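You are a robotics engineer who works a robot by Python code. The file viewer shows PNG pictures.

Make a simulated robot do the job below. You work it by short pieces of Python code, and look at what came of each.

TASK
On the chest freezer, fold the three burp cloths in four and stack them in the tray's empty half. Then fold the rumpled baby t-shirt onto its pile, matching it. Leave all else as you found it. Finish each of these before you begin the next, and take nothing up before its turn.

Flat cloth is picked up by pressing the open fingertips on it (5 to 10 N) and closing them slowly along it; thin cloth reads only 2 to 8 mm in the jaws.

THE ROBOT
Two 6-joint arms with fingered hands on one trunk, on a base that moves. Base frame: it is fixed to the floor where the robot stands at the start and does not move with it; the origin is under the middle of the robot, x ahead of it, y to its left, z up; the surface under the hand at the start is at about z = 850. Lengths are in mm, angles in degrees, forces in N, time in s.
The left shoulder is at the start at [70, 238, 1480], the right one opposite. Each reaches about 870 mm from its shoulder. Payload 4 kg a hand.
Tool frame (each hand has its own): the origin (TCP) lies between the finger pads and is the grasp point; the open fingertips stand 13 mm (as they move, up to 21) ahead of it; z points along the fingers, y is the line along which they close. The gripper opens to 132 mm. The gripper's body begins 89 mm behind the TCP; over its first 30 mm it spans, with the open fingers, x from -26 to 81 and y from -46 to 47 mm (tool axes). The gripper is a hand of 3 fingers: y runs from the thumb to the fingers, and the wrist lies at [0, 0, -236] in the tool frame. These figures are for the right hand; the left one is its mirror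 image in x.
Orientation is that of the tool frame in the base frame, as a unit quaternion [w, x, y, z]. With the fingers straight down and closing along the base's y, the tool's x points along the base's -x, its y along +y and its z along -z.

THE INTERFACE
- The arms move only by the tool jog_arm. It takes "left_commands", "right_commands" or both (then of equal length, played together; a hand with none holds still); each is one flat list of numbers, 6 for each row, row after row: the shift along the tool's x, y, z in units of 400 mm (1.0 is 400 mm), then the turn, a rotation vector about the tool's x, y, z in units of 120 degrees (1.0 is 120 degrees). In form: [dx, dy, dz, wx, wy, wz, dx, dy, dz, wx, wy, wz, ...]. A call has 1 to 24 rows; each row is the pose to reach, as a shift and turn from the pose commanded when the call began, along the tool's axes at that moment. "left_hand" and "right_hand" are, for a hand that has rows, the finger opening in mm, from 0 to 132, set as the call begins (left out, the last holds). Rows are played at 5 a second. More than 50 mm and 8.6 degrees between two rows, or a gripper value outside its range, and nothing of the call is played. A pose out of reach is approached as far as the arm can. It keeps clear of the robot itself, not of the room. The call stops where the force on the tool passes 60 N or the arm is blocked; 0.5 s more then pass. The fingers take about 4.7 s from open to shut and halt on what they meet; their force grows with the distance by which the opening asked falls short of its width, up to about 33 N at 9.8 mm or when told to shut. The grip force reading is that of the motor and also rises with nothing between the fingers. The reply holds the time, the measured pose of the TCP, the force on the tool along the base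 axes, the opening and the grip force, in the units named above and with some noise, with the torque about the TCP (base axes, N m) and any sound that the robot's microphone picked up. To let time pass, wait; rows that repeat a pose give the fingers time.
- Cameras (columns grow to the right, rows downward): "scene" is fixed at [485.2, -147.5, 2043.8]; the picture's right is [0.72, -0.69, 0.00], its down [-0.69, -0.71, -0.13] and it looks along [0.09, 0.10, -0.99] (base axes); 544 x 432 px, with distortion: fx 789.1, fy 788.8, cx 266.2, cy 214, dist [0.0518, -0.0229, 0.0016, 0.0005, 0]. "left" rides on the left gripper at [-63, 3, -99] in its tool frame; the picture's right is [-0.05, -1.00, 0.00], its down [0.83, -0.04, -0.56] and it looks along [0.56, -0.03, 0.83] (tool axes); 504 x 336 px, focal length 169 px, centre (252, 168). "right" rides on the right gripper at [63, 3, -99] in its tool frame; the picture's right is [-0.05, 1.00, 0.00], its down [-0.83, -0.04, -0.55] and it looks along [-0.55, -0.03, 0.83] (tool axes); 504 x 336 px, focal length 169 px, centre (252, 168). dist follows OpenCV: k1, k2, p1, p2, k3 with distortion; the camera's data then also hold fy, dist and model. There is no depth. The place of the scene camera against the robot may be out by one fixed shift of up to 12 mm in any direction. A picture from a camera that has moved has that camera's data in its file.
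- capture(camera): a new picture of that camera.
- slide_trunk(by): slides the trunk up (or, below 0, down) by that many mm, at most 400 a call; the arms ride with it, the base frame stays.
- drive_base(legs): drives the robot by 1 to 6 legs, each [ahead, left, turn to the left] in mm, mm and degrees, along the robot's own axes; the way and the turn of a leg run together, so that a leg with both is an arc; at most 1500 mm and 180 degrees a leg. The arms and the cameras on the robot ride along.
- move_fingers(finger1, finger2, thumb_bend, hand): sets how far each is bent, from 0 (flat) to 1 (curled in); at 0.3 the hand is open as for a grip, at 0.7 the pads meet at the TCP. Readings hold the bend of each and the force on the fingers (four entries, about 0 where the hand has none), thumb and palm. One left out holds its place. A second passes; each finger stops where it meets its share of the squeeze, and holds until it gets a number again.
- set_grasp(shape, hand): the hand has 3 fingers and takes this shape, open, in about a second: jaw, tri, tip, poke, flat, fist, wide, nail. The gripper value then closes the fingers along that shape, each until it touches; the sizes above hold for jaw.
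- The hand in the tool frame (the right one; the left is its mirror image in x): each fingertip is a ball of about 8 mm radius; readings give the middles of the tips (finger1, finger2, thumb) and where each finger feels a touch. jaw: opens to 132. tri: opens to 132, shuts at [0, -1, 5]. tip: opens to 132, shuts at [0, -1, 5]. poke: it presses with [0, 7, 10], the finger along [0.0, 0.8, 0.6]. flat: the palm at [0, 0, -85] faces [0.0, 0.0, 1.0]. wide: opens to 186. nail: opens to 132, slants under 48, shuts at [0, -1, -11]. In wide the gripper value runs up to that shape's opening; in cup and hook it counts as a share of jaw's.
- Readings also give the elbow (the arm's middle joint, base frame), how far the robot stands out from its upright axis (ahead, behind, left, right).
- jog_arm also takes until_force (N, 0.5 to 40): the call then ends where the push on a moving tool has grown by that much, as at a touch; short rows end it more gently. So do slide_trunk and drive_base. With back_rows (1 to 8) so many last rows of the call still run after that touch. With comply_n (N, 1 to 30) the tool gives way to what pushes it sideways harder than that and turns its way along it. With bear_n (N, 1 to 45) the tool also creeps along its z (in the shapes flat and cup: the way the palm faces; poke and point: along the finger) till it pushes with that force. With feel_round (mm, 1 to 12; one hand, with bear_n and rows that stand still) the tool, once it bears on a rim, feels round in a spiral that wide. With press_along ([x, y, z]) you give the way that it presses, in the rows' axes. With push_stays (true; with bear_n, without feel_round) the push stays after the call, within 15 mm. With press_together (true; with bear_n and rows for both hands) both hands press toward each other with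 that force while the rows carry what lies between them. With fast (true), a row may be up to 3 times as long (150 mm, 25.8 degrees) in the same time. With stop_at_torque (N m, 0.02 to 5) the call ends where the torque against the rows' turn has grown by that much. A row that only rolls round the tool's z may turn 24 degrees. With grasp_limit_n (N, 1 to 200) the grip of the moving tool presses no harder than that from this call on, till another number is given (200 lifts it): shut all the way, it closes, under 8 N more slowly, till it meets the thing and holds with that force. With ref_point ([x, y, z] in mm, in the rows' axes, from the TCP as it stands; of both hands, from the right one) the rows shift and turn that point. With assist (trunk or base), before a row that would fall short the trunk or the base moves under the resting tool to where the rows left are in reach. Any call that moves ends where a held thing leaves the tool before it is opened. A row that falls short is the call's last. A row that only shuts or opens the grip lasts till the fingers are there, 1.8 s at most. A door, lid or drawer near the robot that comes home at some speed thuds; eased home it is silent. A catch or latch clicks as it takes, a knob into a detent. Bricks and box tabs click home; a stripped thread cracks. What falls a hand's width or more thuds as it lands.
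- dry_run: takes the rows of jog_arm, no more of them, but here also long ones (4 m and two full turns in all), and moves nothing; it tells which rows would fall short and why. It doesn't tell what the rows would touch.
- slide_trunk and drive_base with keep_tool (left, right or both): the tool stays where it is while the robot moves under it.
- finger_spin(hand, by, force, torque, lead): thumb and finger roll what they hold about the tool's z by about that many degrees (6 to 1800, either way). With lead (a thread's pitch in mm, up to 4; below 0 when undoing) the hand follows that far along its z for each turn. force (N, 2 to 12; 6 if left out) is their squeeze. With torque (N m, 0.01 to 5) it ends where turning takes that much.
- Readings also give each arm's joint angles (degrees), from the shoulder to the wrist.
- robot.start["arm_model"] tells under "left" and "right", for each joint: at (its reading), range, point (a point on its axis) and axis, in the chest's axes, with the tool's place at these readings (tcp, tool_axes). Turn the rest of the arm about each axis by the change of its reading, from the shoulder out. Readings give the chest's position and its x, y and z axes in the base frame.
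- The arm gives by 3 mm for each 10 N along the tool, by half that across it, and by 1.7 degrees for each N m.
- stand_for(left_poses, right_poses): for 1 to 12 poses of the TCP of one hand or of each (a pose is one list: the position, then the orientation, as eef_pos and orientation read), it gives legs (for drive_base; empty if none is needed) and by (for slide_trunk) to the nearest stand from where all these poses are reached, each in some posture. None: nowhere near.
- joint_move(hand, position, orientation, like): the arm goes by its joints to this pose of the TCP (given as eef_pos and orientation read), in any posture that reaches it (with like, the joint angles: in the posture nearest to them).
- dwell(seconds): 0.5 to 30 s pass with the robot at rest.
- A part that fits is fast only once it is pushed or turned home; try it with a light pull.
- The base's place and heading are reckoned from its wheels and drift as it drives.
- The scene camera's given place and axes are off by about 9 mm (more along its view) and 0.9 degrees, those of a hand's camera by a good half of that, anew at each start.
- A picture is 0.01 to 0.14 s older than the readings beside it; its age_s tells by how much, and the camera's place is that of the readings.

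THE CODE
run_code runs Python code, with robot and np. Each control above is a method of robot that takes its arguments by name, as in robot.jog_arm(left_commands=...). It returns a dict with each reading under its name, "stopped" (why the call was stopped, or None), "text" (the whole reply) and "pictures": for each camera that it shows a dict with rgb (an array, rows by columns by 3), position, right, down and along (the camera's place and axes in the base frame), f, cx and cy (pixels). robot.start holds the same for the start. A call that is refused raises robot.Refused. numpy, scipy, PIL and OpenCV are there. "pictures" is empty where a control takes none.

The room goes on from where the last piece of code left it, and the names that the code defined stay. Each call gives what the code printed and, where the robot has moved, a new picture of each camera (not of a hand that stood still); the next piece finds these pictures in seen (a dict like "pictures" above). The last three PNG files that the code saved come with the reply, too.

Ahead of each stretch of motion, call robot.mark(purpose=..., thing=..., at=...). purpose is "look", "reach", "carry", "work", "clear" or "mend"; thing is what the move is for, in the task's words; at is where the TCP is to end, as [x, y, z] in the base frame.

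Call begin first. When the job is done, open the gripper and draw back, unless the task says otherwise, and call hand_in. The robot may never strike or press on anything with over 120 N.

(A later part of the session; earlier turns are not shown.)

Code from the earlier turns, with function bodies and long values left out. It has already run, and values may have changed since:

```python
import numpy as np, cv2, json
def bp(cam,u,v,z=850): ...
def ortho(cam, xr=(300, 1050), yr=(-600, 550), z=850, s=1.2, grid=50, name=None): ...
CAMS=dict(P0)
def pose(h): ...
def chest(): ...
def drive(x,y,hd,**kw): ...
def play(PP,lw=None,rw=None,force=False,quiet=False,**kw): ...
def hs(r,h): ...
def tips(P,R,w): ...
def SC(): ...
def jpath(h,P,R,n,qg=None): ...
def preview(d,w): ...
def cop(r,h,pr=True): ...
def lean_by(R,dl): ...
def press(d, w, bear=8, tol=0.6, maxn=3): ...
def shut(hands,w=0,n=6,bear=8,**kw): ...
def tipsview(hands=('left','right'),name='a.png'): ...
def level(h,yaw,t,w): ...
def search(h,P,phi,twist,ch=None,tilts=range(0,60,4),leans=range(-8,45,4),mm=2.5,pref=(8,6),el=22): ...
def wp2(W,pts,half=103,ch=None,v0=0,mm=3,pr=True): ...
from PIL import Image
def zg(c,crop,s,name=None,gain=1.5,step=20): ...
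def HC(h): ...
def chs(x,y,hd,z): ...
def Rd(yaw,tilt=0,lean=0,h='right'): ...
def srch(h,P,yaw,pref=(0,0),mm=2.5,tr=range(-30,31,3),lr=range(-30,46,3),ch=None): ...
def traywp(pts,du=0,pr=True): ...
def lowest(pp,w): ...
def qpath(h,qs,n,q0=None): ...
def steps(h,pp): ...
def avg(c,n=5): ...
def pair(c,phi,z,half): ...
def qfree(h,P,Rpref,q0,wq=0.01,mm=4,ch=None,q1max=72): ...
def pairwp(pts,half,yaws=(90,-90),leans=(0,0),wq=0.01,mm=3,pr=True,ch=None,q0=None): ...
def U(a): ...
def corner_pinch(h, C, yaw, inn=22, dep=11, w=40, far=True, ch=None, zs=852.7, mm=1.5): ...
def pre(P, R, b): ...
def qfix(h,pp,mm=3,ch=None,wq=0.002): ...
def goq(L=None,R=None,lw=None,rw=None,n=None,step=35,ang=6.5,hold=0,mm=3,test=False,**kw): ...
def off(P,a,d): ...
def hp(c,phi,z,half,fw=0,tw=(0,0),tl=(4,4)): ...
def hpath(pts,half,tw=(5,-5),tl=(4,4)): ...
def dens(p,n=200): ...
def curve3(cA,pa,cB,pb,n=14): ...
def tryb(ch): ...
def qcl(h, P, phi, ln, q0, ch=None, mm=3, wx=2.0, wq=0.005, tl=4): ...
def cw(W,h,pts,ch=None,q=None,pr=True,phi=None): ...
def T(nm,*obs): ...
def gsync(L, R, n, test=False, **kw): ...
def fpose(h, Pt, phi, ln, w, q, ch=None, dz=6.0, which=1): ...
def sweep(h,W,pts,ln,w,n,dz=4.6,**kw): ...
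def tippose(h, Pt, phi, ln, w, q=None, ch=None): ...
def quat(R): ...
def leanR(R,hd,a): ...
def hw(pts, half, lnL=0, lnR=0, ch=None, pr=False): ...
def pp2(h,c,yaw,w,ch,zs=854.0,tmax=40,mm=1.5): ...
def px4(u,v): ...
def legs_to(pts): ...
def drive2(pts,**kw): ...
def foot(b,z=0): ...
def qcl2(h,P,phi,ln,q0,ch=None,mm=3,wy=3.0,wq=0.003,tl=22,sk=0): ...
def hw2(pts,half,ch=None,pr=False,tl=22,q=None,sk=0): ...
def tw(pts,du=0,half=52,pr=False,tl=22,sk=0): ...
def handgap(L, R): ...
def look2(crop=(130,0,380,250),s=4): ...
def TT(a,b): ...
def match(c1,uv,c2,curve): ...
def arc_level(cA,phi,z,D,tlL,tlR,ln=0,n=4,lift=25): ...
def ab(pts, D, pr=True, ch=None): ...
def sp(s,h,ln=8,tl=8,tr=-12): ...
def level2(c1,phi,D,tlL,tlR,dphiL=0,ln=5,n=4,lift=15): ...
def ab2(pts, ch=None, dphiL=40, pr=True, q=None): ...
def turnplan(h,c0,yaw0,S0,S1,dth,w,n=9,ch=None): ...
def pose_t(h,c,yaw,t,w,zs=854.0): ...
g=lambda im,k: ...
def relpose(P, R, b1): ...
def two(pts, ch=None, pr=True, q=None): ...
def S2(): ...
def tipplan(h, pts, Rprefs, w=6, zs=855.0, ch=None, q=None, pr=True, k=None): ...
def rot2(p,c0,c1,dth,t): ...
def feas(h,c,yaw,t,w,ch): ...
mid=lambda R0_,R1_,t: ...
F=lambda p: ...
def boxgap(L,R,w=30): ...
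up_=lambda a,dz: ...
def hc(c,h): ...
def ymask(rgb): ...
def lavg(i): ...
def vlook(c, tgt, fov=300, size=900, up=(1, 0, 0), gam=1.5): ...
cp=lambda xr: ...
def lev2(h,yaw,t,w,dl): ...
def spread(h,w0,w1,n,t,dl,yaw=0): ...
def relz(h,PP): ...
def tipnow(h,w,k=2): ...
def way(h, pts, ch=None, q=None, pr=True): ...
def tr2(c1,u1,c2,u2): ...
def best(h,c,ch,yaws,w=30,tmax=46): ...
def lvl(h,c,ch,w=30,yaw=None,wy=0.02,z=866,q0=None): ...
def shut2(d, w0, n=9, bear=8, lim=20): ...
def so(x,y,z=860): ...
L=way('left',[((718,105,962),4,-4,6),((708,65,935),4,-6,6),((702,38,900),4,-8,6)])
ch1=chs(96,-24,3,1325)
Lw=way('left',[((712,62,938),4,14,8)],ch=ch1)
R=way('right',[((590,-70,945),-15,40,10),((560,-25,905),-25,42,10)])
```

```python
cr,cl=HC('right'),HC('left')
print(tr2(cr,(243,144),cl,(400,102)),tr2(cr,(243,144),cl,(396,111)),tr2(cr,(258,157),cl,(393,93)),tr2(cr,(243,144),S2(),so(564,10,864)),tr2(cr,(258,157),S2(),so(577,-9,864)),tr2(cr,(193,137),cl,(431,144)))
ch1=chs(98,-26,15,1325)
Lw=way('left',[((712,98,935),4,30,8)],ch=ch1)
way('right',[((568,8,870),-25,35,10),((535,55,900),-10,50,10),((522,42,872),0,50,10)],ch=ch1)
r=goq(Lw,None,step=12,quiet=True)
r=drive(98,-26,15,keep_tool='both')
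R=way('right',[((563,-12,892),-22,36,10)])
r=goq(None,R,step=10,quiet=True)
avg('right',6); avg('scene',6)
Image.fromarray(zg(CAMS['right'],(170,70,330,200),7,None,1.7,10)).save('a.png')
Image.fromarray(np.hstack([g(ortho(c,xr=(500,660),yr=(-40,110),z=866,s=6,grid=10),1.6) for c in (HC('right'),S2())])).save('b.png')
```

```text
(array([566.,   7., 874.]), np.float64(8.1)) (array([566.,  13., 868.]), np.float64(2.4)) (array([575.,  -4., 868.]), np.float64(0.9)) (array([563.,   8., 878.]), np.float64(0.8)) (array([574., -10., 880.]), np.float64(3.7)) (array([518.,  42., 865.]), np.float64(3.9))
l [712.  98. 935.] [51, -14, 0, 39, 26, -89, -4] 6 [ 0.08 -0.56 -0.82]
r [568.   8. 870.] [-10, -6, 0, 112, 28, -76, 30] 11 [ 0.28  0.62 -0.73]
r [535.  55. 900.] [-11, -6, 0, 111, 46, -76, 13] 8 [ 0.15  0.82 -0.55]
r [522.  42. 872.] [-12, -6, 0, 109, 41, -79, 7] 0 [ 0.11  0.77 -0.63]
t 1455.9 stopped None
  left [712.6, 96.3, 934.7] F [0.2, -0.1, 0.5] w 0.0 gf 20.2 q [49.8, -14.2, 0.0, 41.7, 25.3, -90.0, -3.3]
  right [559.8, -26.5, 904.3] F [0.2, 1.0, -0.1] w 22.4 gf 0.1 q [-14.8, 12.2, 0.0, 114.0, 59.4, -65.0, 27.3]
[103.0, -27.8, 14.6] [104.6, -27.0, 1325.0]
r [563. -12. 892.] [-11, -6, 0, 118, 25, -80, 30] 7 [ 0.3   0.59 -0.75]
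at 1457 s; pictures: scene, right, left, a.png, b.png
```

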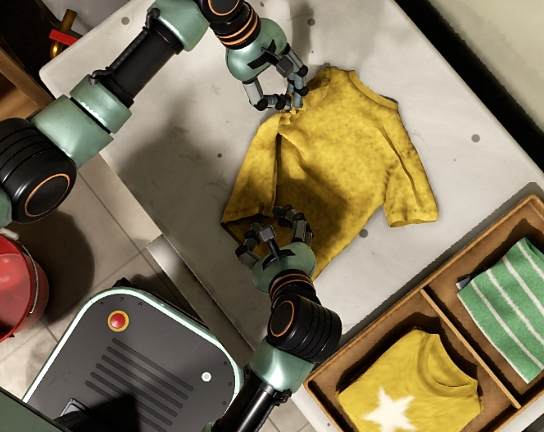

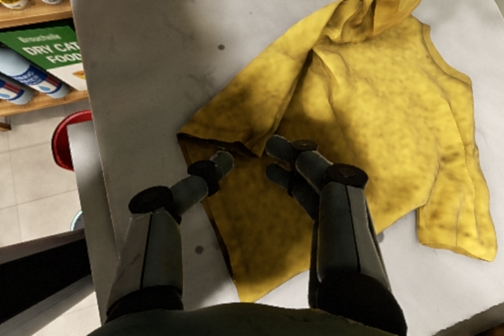

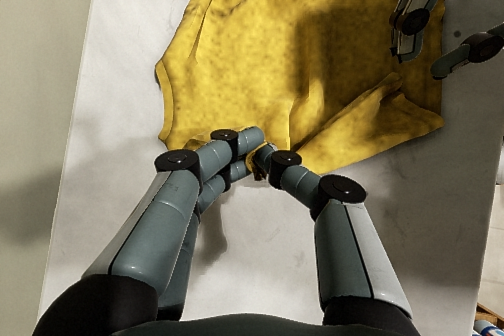

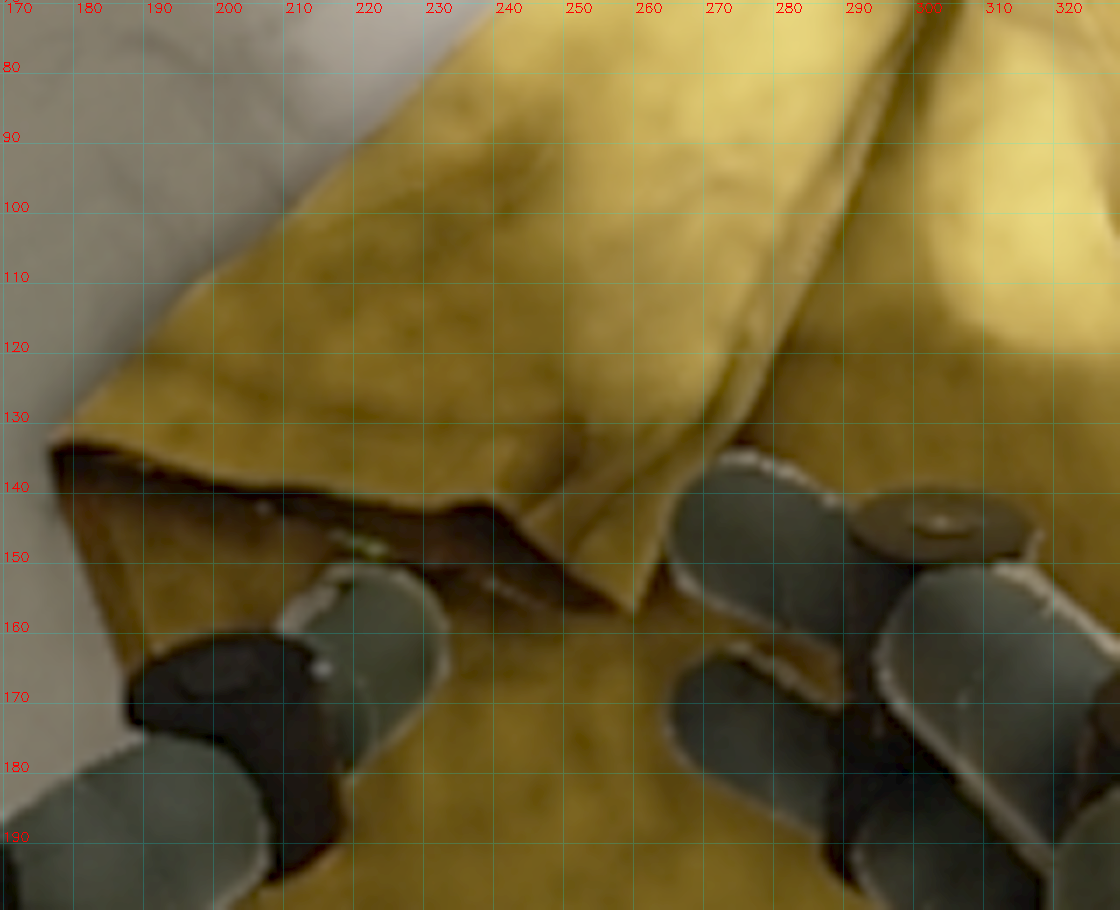

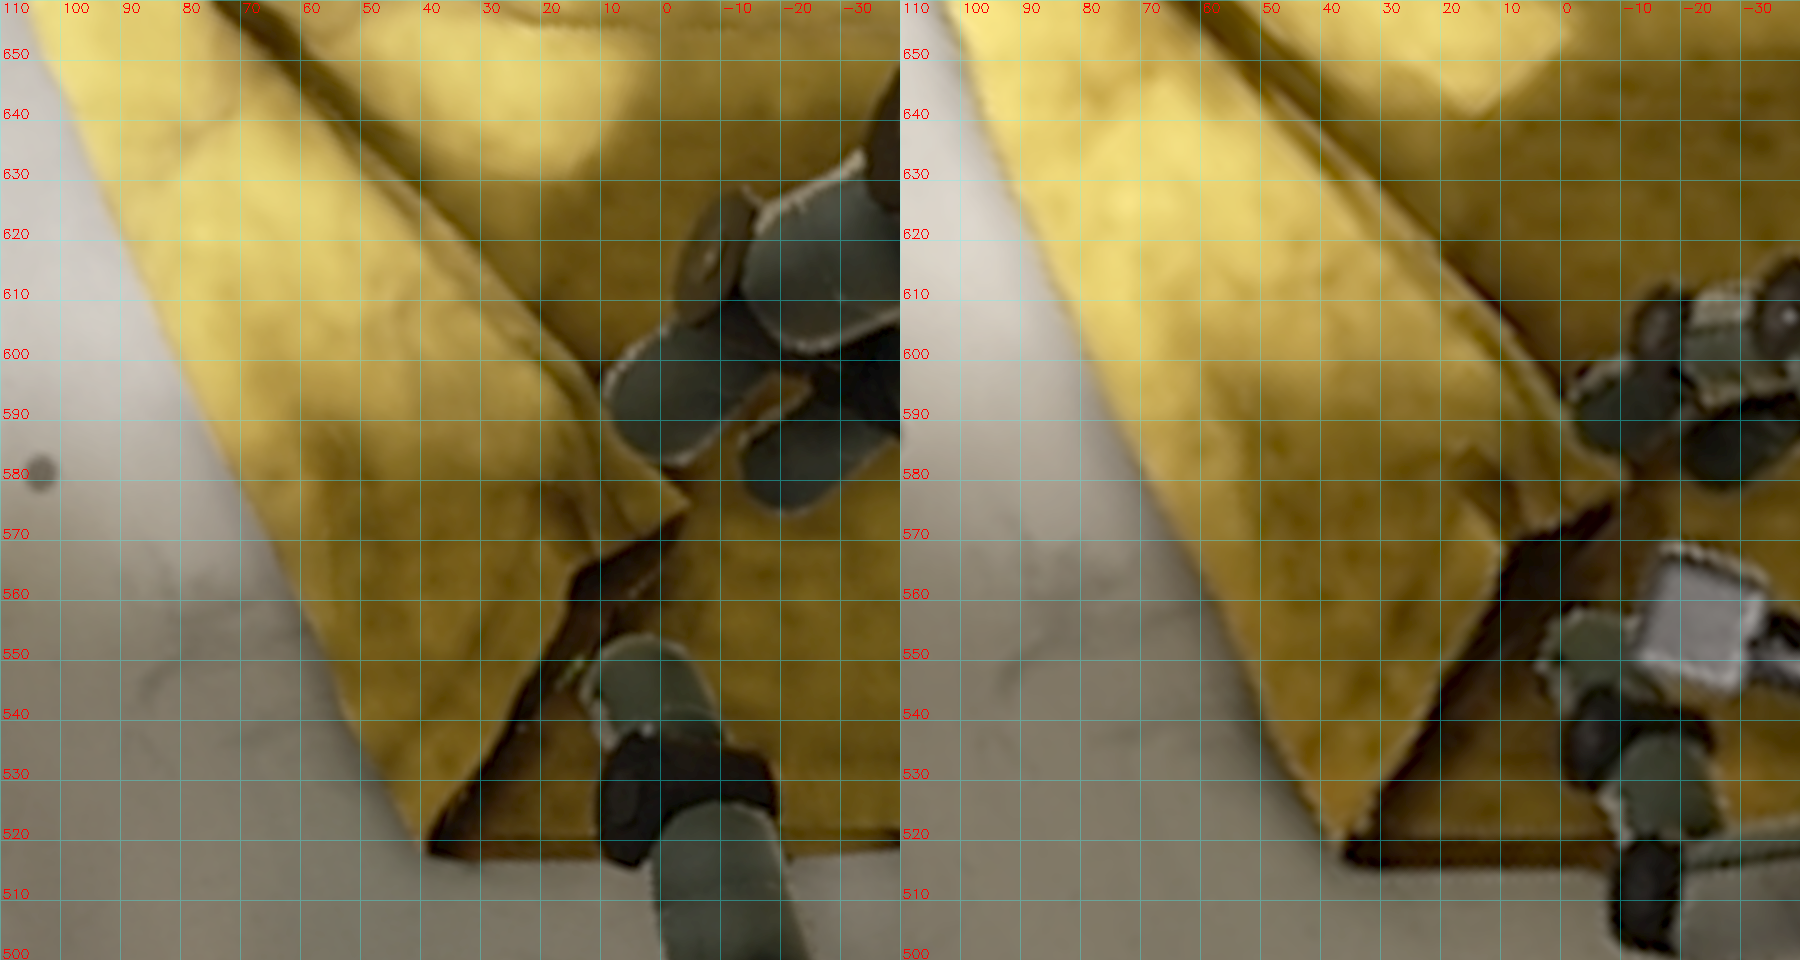

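```python
ch=chest(); PR,RR,t=pp2('right',(576,12),-4,36,ch,zs=859.5,tmax=50); print(t,tips(PR,RR,36).round(1))
r=goq(None,[(PR+[0,-12,12],RR),(PR,RR)],rw=36,step=7,quiet=True,hold=1); hs(r,'right')
avg('right',6); im1=zg(CAMS['right'],(170,80,330,210),5,None,1.9,20)
R2=lean_by(RR,4)
r=play({'right':[(PR+[0,0,0.1*i],lean_by(RR,min(4,0.6*i))) for i in range(1,11)]},rw=0,quiet=True,force=True,grasp_limit_n=20); hs(r,'right')
avg('right',6); im2=zg(CAMS['right'],(170,80,330,210),5,None,1.9,20)
P,R=pose('right')
r=play({'right':[(P+[-1,1,6],R),(P+[-3,3,13],R),(P+[-5,6,20],R),(P+[-5,6,20],R)]},quiet=True); hs(r,'right')
avg('right',6); avg('left',6); avg('scene',6)
Image.fromarray(np.hstack([im1,im2,zg(CAMS['right'],(170,80,330,210),5,None,1.9,20)])).save('a.png')
Image.fromarray(zg(CAMS['left'],(280,30,470,190),6,None,1.6,20)).save('b.png')
```

```text
34 [[602.3  20.6 880.6]
 [602.3   1.  867.5]
 [549.6  13.8 869.4]]
right dev max 1 end 1 (np.float64(6.4), np.float64(6.5))
right [575.5, 8.2, 874.7] F [0.1, 0.4, -0.7] w 34.0 gf 0.1 ff [0.1, 0.0, 0.0, 0.0, 0.0, 0.1] tips [[12.3, 25.3, 6.0], [-12.6, 26.2, 6.1], [-0.2, -27.1, 4.7]] touch None
right [575.5, 10.0, 877.6] F [0.1, 0.6, -1.0] w 0.0 gf 20.2 ff [0.1, 0.0, 0.1, 0.0, 0.0, 0.0] tips [[12.4, 0.9, 4.0], [-12.3, 5.9, 5.8], [-0.3, -3.1, 4.0]] touch None
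right n 4 worst margin (-1.9, 3, array([ -3., -12.,   0., 113.,  18., -91.,  17.]))
Traceback (most recent call last):
  File "code558", line 8, in <module>
    r=play({'right':[(P+[-1,1,6],R),(P+[-3,3,13],R),(P+[-5,6,20],R),(P+[-5,6,20],R)]},quiet=True); hs(r,'right')
  File "code13", line 9, in play
    raise Exception(d['text'])
Exception: right hand would fall short: row 2, 3, 4 (row 2: the arm would meet the robot's body; short by 5.0 mm and 0.0 degrees; the last pose is in reach with the trunk moved by 50.0 mm; with assist the robot looks for a place from which the rows are in reach)
right fingertips at the last pose, as now bent (base frame): [[572.0, 28.0, 901.0], [578.0, 9.0, 887.0], [568.0, 19.0, 893.0]]
at 1461 s; pictures: scene, right
```

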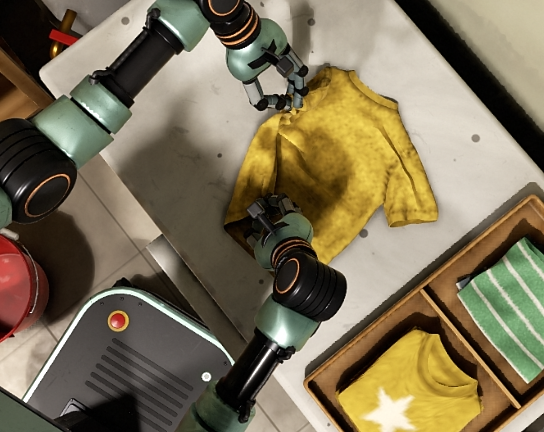

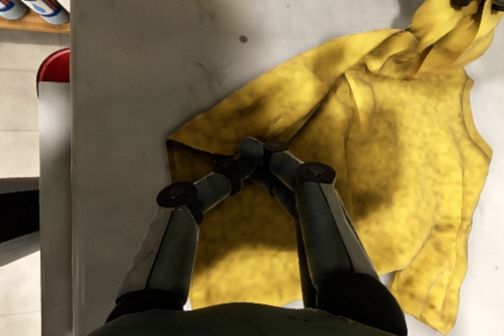

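```python
R=way('right',[((571,16,896),-4,40,12)])
r=goq(None,R,step=7,quiet=True,hold=1); hs(r,'right')
avg('right',6); avg('left',6); avg('scene',6)
Image.fromarray(np.hstack([im1,im2,zg(CAMS['right'],(170,80,330,210),5,None,1.9,20)])).save('a.png')
Image.fromarray(zg(CAMS['left'],(280,30,470,190),6,None,1.6,20)).save('b.png')
```

```text
r [571.  16. 896.] [-5, -6, 0, 112, 30, -85, 15] 1 [ 0.19  0.65 -0.74]
right dev max 2 end 0 (np.float64(5.9), np.float64(3.2))
right [570.5, 16.1, 895.5] F [0.2, 0.5, -0.8] w 0.0 gf 19.8 ff [0.0, 0.0, 0.0, 0.0, 0.1, 0.0] tips [[12.4, 0.9, 4.0], [-12.3, 5.9, 5.8], [-0.3, -3.1, 4.0]] touch None
at 1462 s; pictures: scene, right, b.png
```

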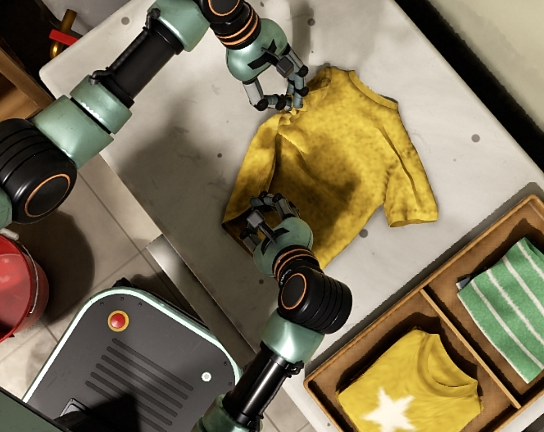

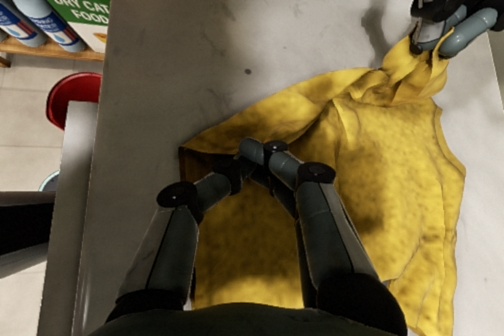

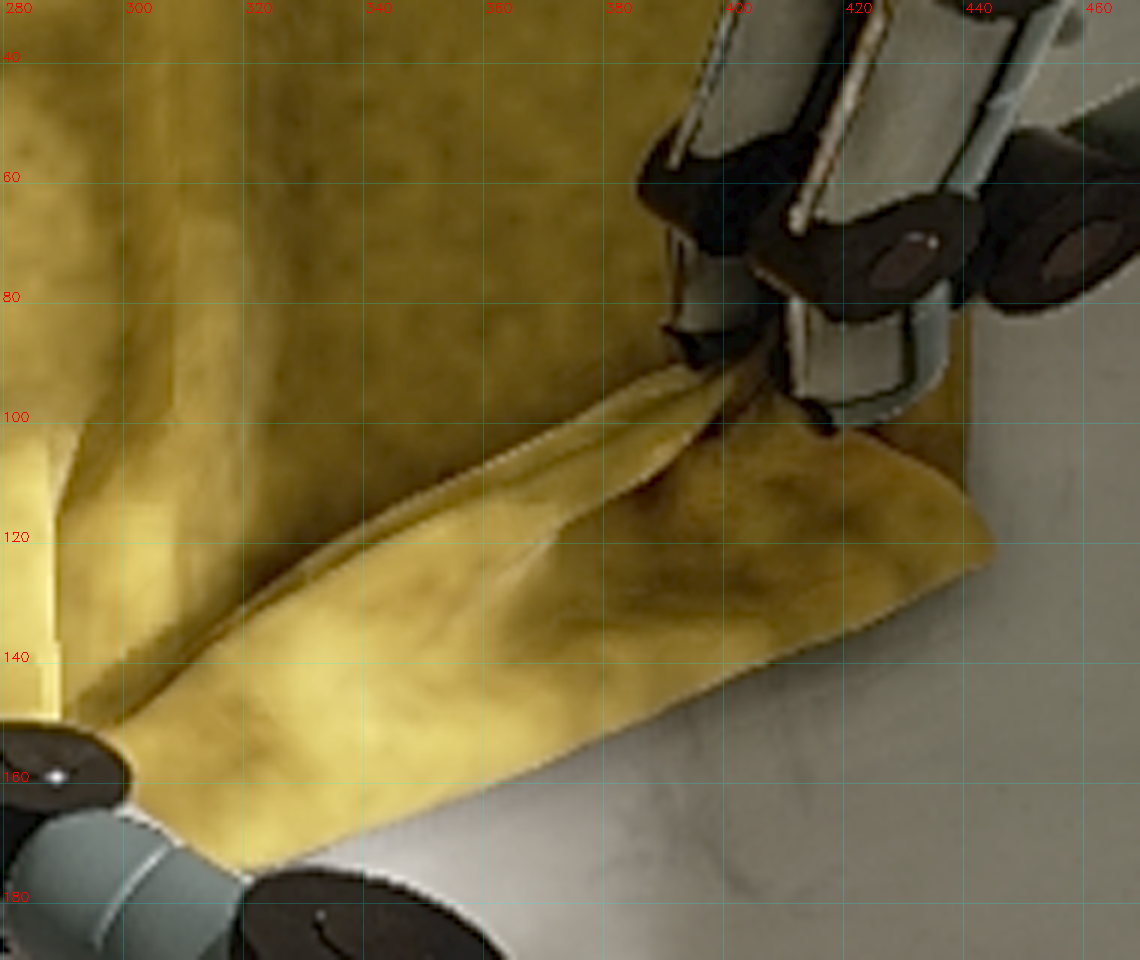

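```python
R=way('right',[((550,42,912),-18,46,10),((527,68,912),-32,50,10),((522,56,892),-36,48,10)])
Lw=way('left',[((708,85,928),4,30,8)])
robot.mark(purpose='work',thing='baby t-shirt: fold its left side over the back',at=[522.,47.,880.])
r=goq(Lw,R,step=8,quiet=True,hold=1); hs(r,'right')
avg('right',6); avg('left',6); avg('scene',6)
Image.fromarray(np.hstack([zg(CAMS['left'],(130,40,490,260),3,None,1.6,20),zg(CAMS['right'],(150,20,480,240),3,None,1.9,20)])).save('a.png')
Image.fromarray(g(ortho(S2(),xr=(480,860),yr=(-220,200),z=857,s=3,grid=20),1.3)).save('b.png')
```

```text
r [550.  42. 912.] [-10, -6, 0, 113, 42, -77, 21] 13 [ 0.21  0.79 -0.58]
r [527.  68. 912.] [-13, -6, 0, 108, 57, -70, 17] 30 [ 0.17  0.9  -0.39]
r [522.  56. 892.] [-17, -6, 0, 109, 55, -67, 19] 30 [ 0.22  0.87 -0.43]
l [708.  85. 928.] [52, -14, 0, 36, 27, -88, -4] 8 [ 0.05 -0.58 -0.82]
right [522.5, 55.9, 892.1] F [0.4, 0.9, -0.2] w 0.0 gf 19.8 ff [0.0, 0.0, 0.0, 0.1, 0.0, 0.0] tips [[12.4, 0.9, 4.0], [-12.3, 5.9, 5.8], [0.4, -2.5, 4.5]] touch None
at 1465 s; pictures: scene, right, left, b.png
```

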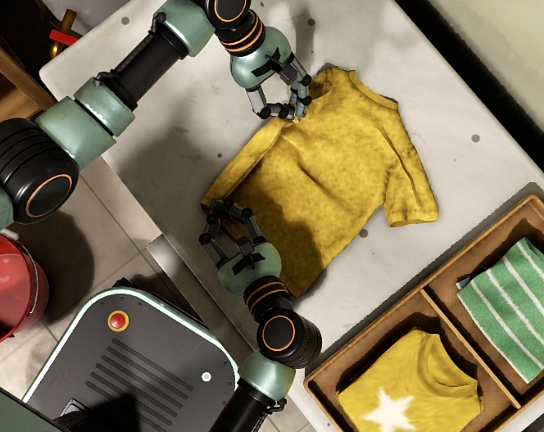

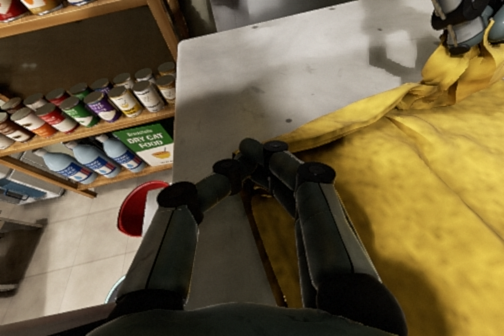

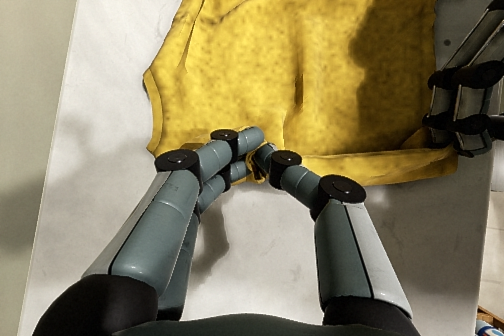

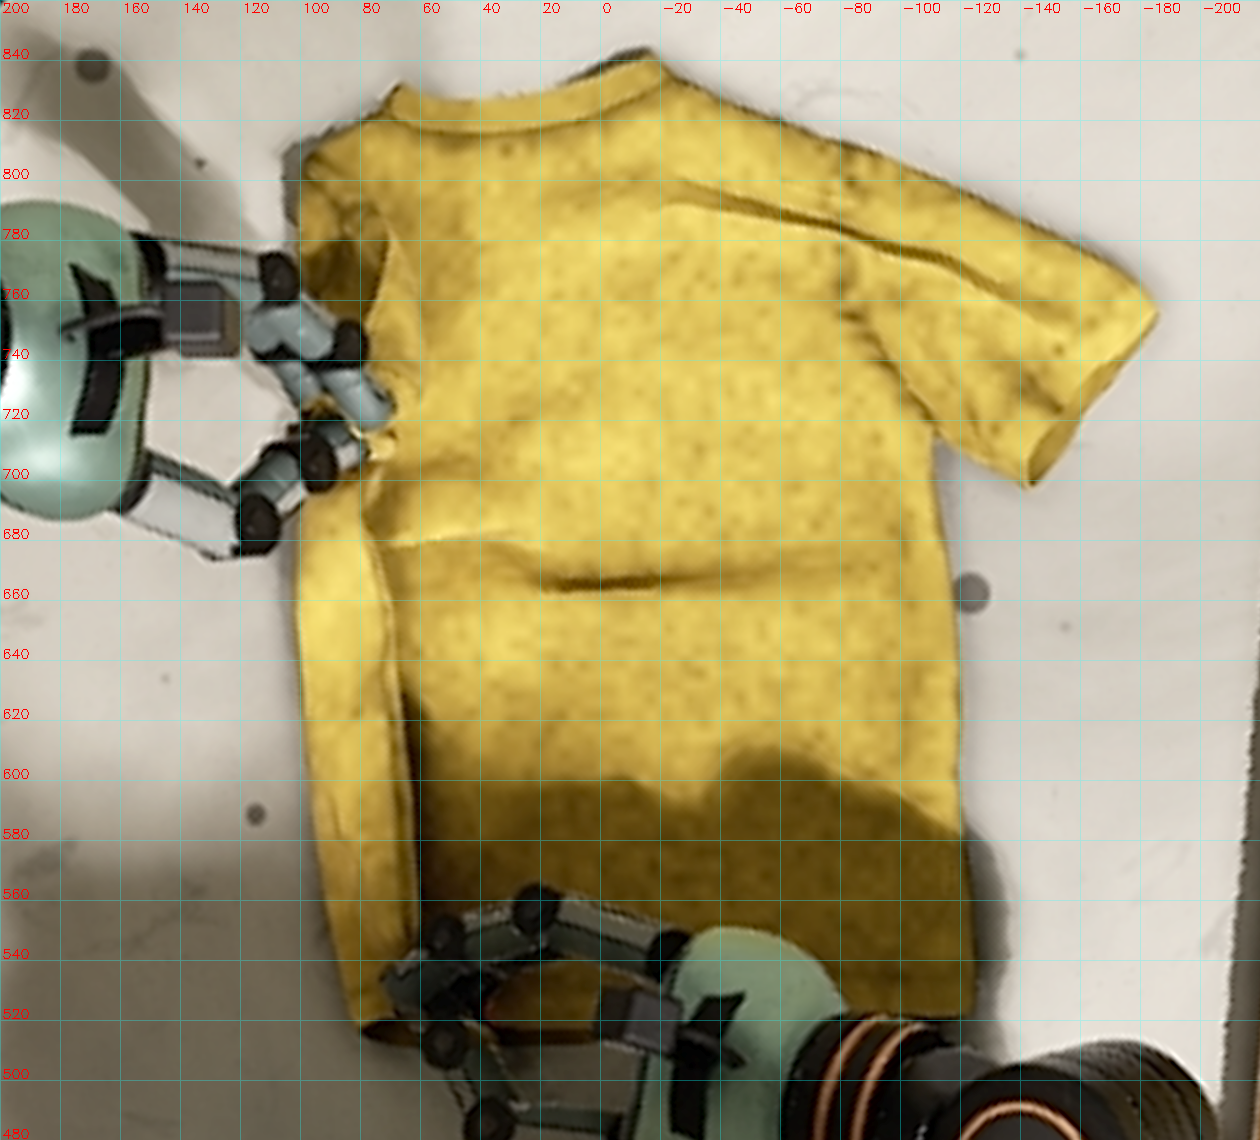

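```python
R=way('right',[((521,44,884),-30,48,10),((520,34,879),-26,48,10)])
Lw=way('left',[((703,66,918),4,30,8),((698,50,908),4,30,8)])
print(tips(*R[-1],0).round(),tips(*R[-1],24).round())
r=goq(Lw,R,step=6,quiet=True,hold=1); hs(r,'right')
avg('right',6); avg('left',6); avg('scene',6)
Image.fromarray(np.hstack([zg(CAMS['left'],(130,40,490,260),3,None,1.6,20),zg(CAMS['right'],(150,20,480,240),3,None,1.9,20)])).save('a.png')
Image.fromarray(g(ortho(S2(),xr=(480,860),yr=(-220,200),z=857,s=3,grid=20),1.3)).save('b.png')
```

```text
r [521.  44. 884.] [-18, -6, 0, 111, 50, -66, 18] 21 [ 0.25  0.83 -0.49]
r [520.  34. 879.] [-19, -6, 0, 113, 47, -66, 17] 16 [ 0.27  0.8  -0.53]
l [703.  66. 918.] [54, -15, 0, 28, 30, -85, -6] 12 [ 0.01 -0.62 -0.79]
l [698.  50. 908.] [52, -14, 0, 28, 36, -82, -10] 16 [ 0.04 -0.69 -0.72]
[[531.  42. 887.]
 [528.  30. 867.]
 [513.  40. 876.]] [[542.  38. 887.]
 [540.  26. 867.]
 [502.  43. 876.]]
right [519.5, 34.2, 879.0] F [0.2, 0.8, -0.2] w 0.0 gf 19.7 ff [0.0, 0.0, 0.1, 0.0, 0.0, 0.0] tips [[12.4, 0.9, 4.0], [-12.3, 5.9, 5.8], [0.2, -3.0, 4.1]] touch None
at 1468 s; pictures: scene, right, left, b.png
```

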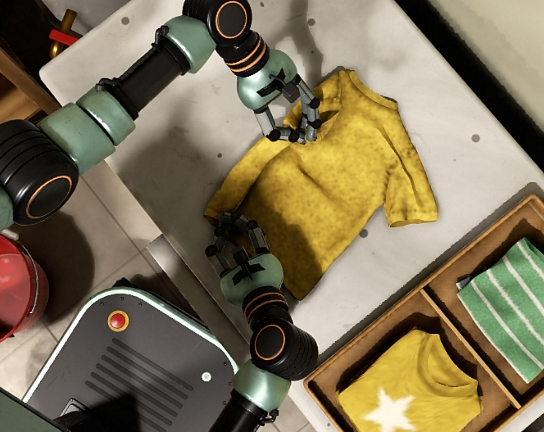

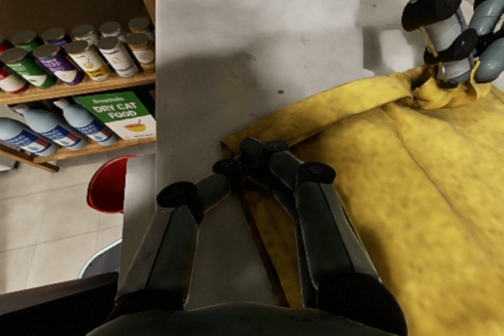

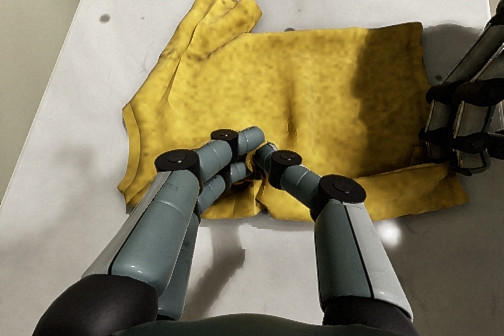

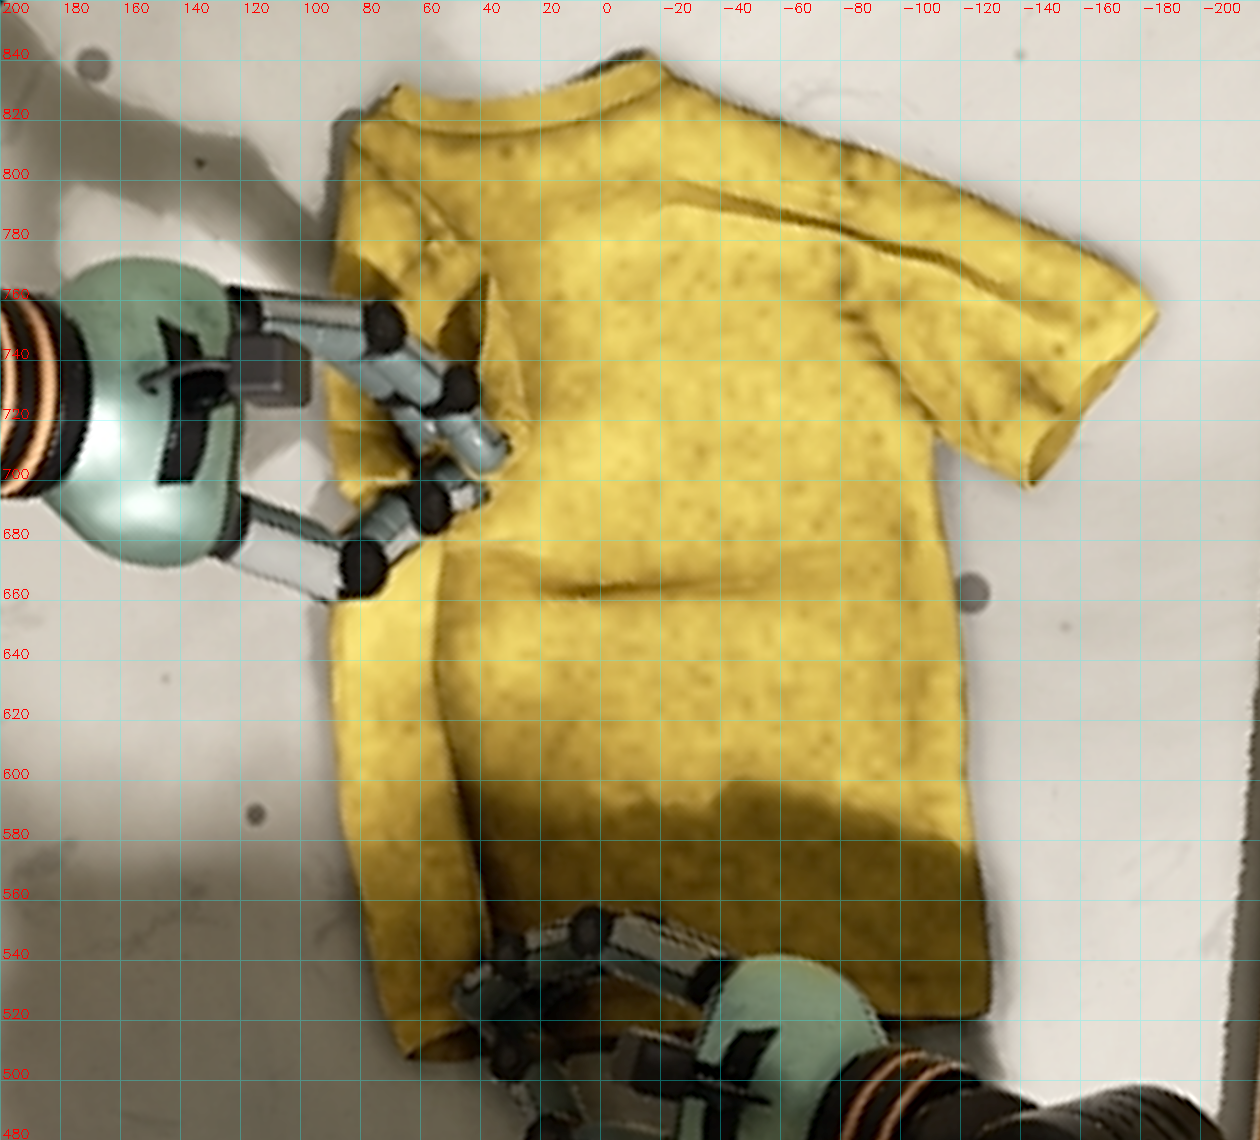

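```python
P,R=pose('right')
robot.mark(purpose='clear',thing='baby t-shirt: left hem corner',at=[560.,-60.,945.])
r=play({'right':[(P,R)]*4},rw=22,quiet=True,force=True)
Rw=[(P-R[:,2]*16+[0,0,3],R)]+way('right',[((520,-15,915),-15,44,10),((560,-70,950),0,30,10)],pr=False)
Lw=way('left',[((704,52,910),4,30,8),((708,54,912),4,30,8),((710,55,912),4,30,8)],pr=False)
r=goq(Lw,Rw,step=16,quiet=True)
avg('scene',6); im1=g(ortho(S2(),xr=(480,860),yr=(-60,200),z=857,s=3,grid=20),1.3)
robot.mark(purpose='work',thing='baby t-shirt: fold its left sleeve over the back',at=[712.,25.,878.])
r=drive(100,-45,-9,keep_tool='left')
Lw=way('left',[((713,50,910),4,10,8),((714,40,900),4,-10,6)])
r=goq(Lw,None,step=8,quiet=True)
avg('left',6); avg('scene',6)
Image.fromarray(np.hstack([im1,g(ortho(HC('left'),xr=(480,860),yr=(-60,200),z=860,s=3,grid=20),1.5)])).save('b.png')
```

```text
t 1476.8 stopped None
  left [709.9, 56.1, 912.1] F [0.4, -0.3, 0.5] w 0.0 gf 19.3 q [25.8, 14.3, 0.0, 74.5, 54.3, -90.8, 8.7]
  right [501.9, -265.8, 948.9] F [0.2, 0.3, -0.8] w 21.7 gf 0.1 q [-3.2, 9.6, 0.0, 125.8, 36.2, -99.8, 28.2]
[99.8, -43.6, -8.8] [101.8, -43.6, 1325.0]
l [713.  50. 910.] [28, -2, 0, 82, 7, -100, 15] 1 [ 0.15 -0.18 -0.97]
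l [714.  40. 900.] [37, -11, 0, 66, -15, -104, 16] 6 [ 0.02  0.11 -0.99]
at 1479 s; pictures: scene, right, left, b.png
```

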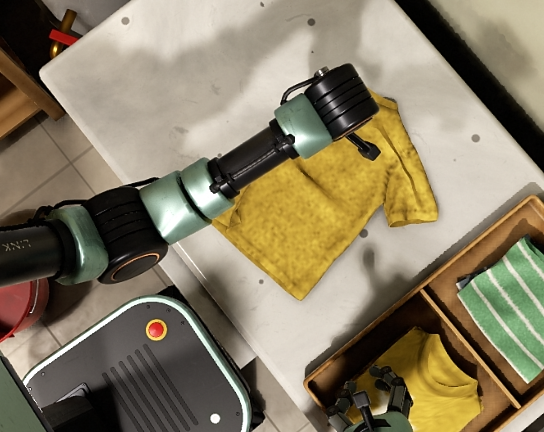

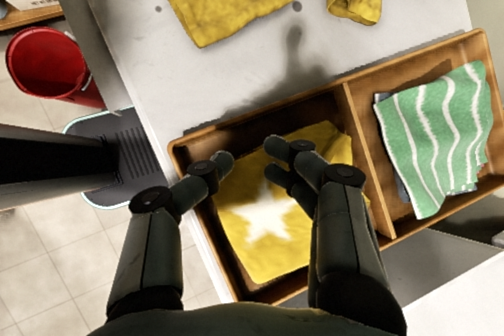

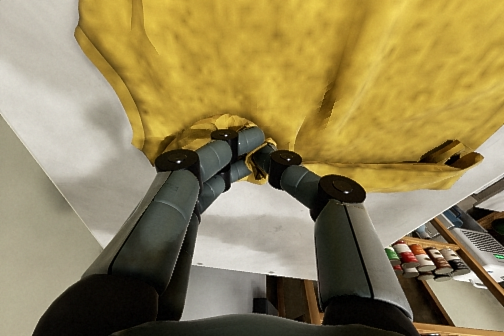

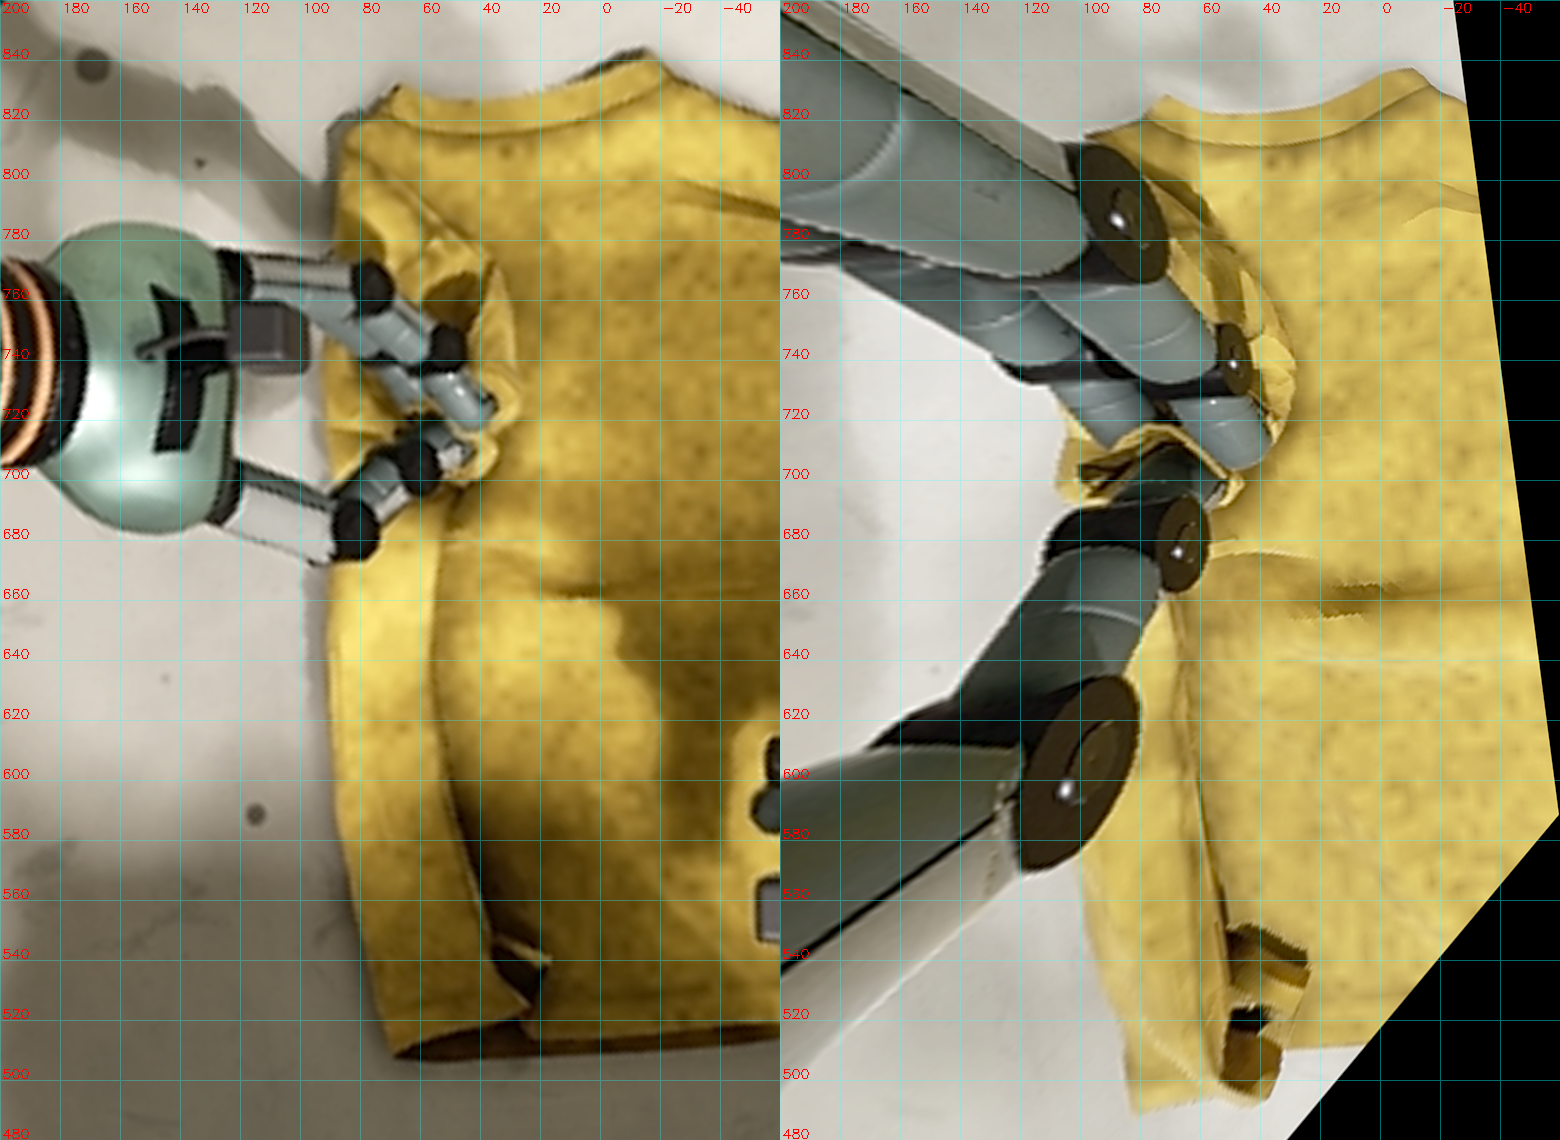

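```python
Lw=way('left',[((719,28,892),4,-10,6),((723,16,880),4,-10,6)])
r=goq(Lw,None,step=6,quiet=True,hold=1)
avg('left',6); avg('scene',6)
Image.fromarray(zg(CAMS['left'],(100,60,400,260),5,None,1.5,20)).save('a.png')
Image.fromarray(g(ortho(HC('left'),xr=(560,860),yr=(-60,160),z=860,s=4,grid=20),1.5)).save('b.png')
```

```text
l [719.  28. 892.] [39, -11, 0, 60, -15, -101, 18] 7 [ 0.    0.11 -0.99]
l [723.  16. 880.] [42, -12, 0, 53, -15, -98, 20] 7 [-0.02  0.12 -0.99]
at 1481 s; pictures: scene, left, a.png, b.png
```

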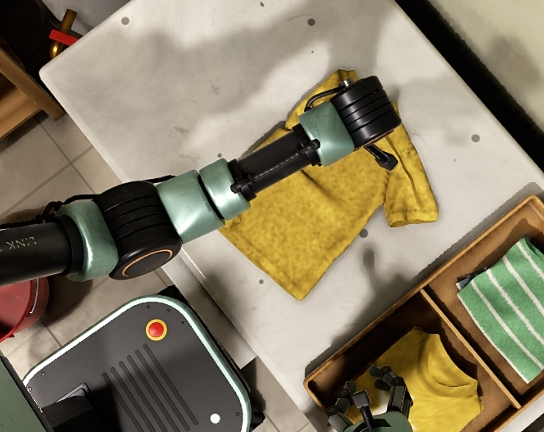

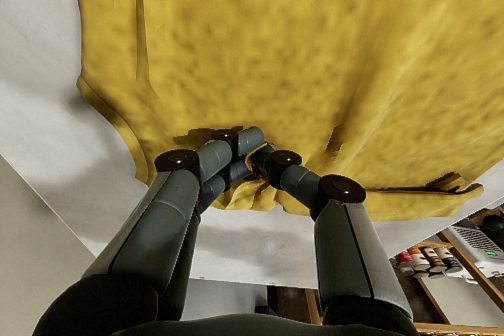

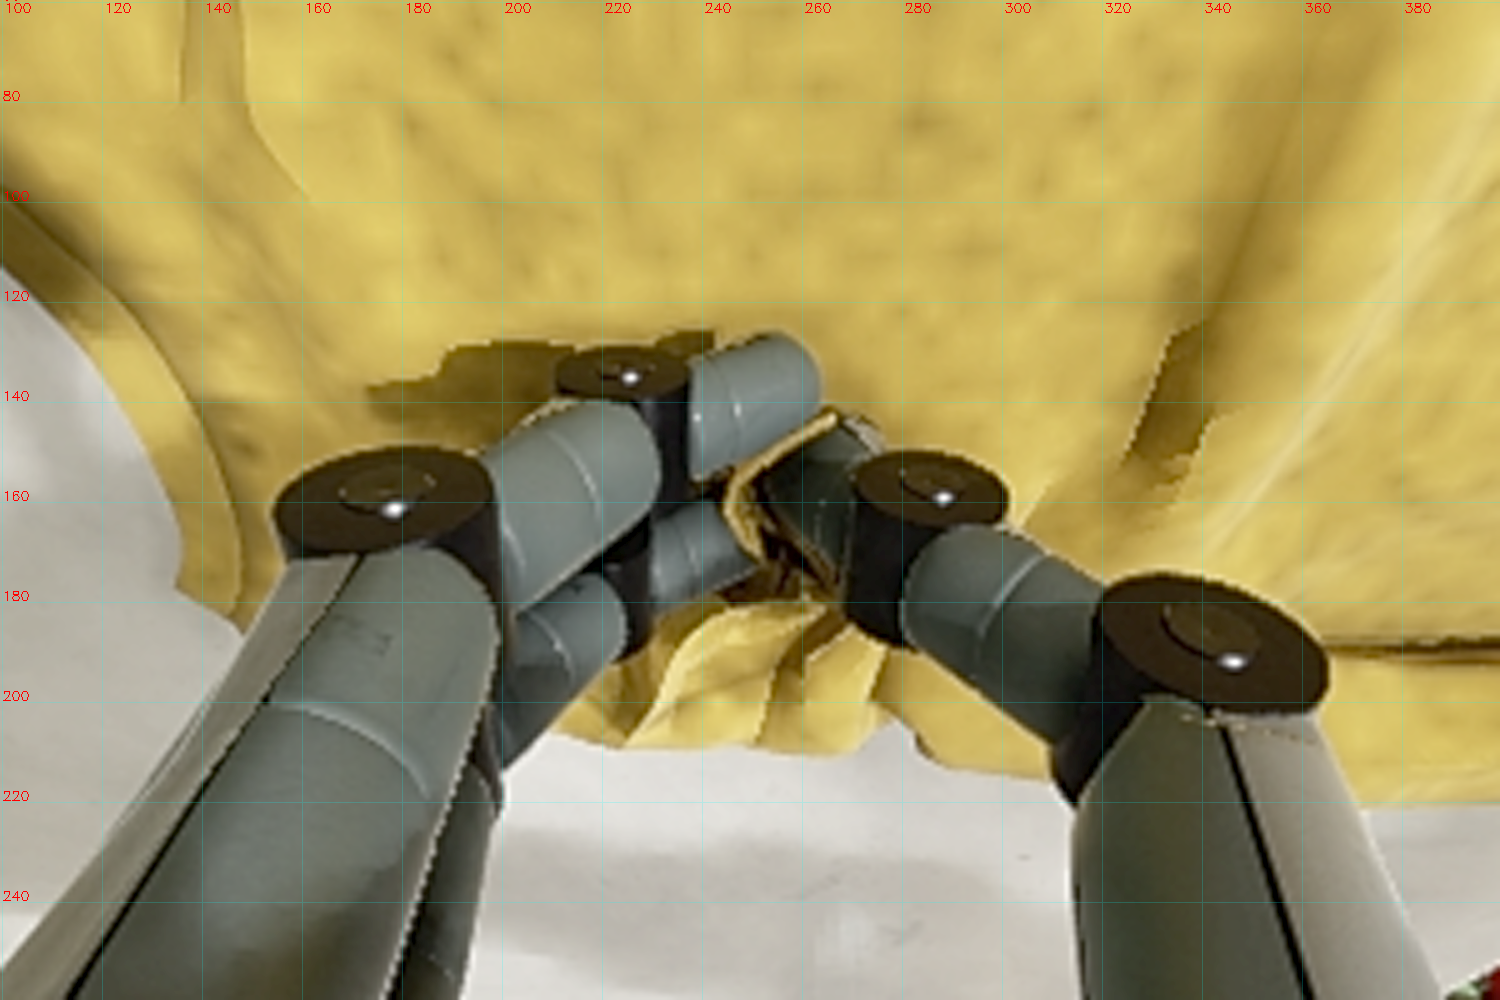

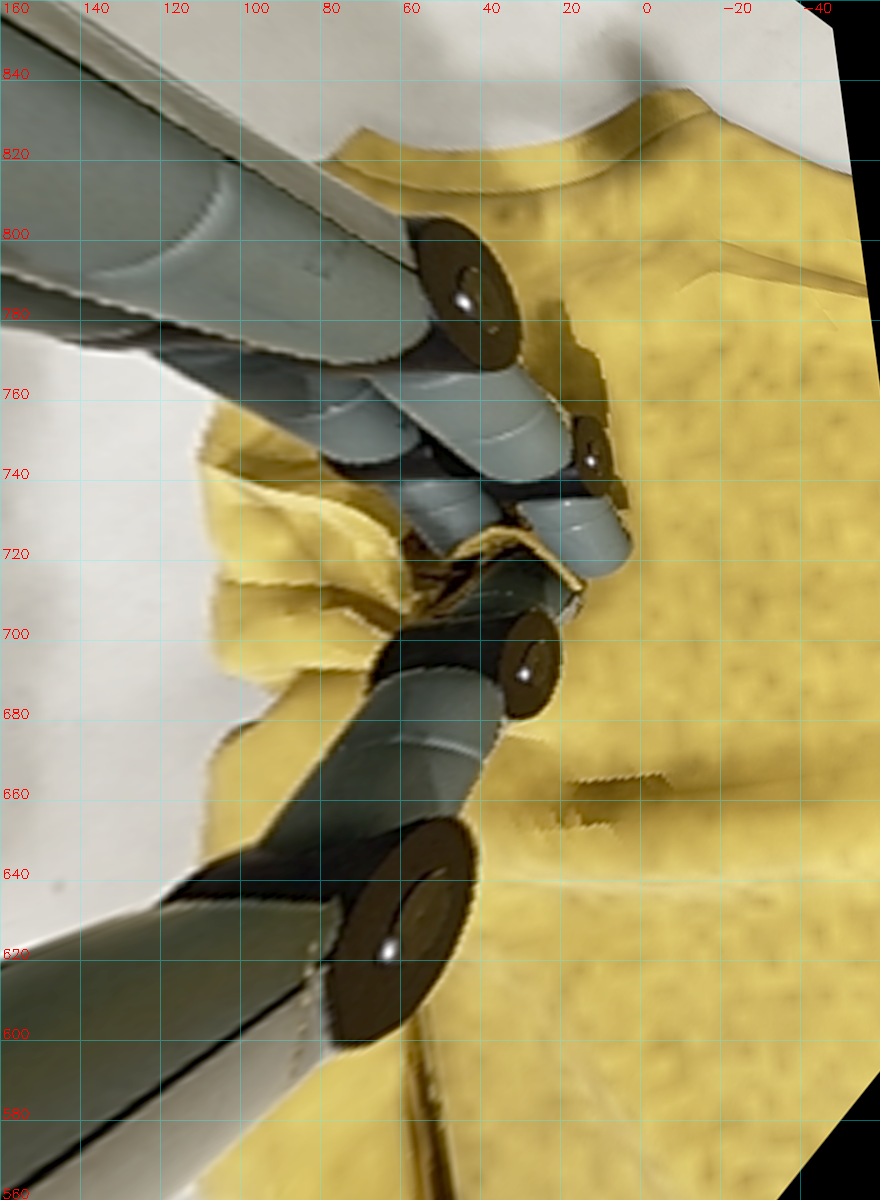

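```python
P,R=pose('left')
robot.mark(purpose='clear',thing='baby t-shirt: left sleeve',at=[660.,90.,960.])
r=play({'left':[(P,R)]*5+[(P+[0,-3,3],R),(P+[0,-7,9],R)]},lw=40,quiet=True,force=True)
Lw=way('left',[((721,6,912),4,0,8),((700,30,950),4,12,10),((650,90,965),0,24,10)],pr=False)
Rw=way('right',[((520,-270,955),20,20,8),((535,-275,955),45,10,5),((550,-280,955),70,0,0)],pr=False)
r=goq(Lw,Rw,step=22,ang=7.5,quiet=True)
avg('scene',6); avg('left',6)
Image.fromarray(zg(CAMS['left'],(60,0,420,200),4.5,None,1.5,20)).save('a.png')
Image.fromarray(g(ortho(S2(),xr=(480,860),yr=(-220,200),z=857,s=3,grid=20),1.3)).save('b.png')
```

```text
at 1487 s; pictures: scene, right, left, a.png, b.png
```

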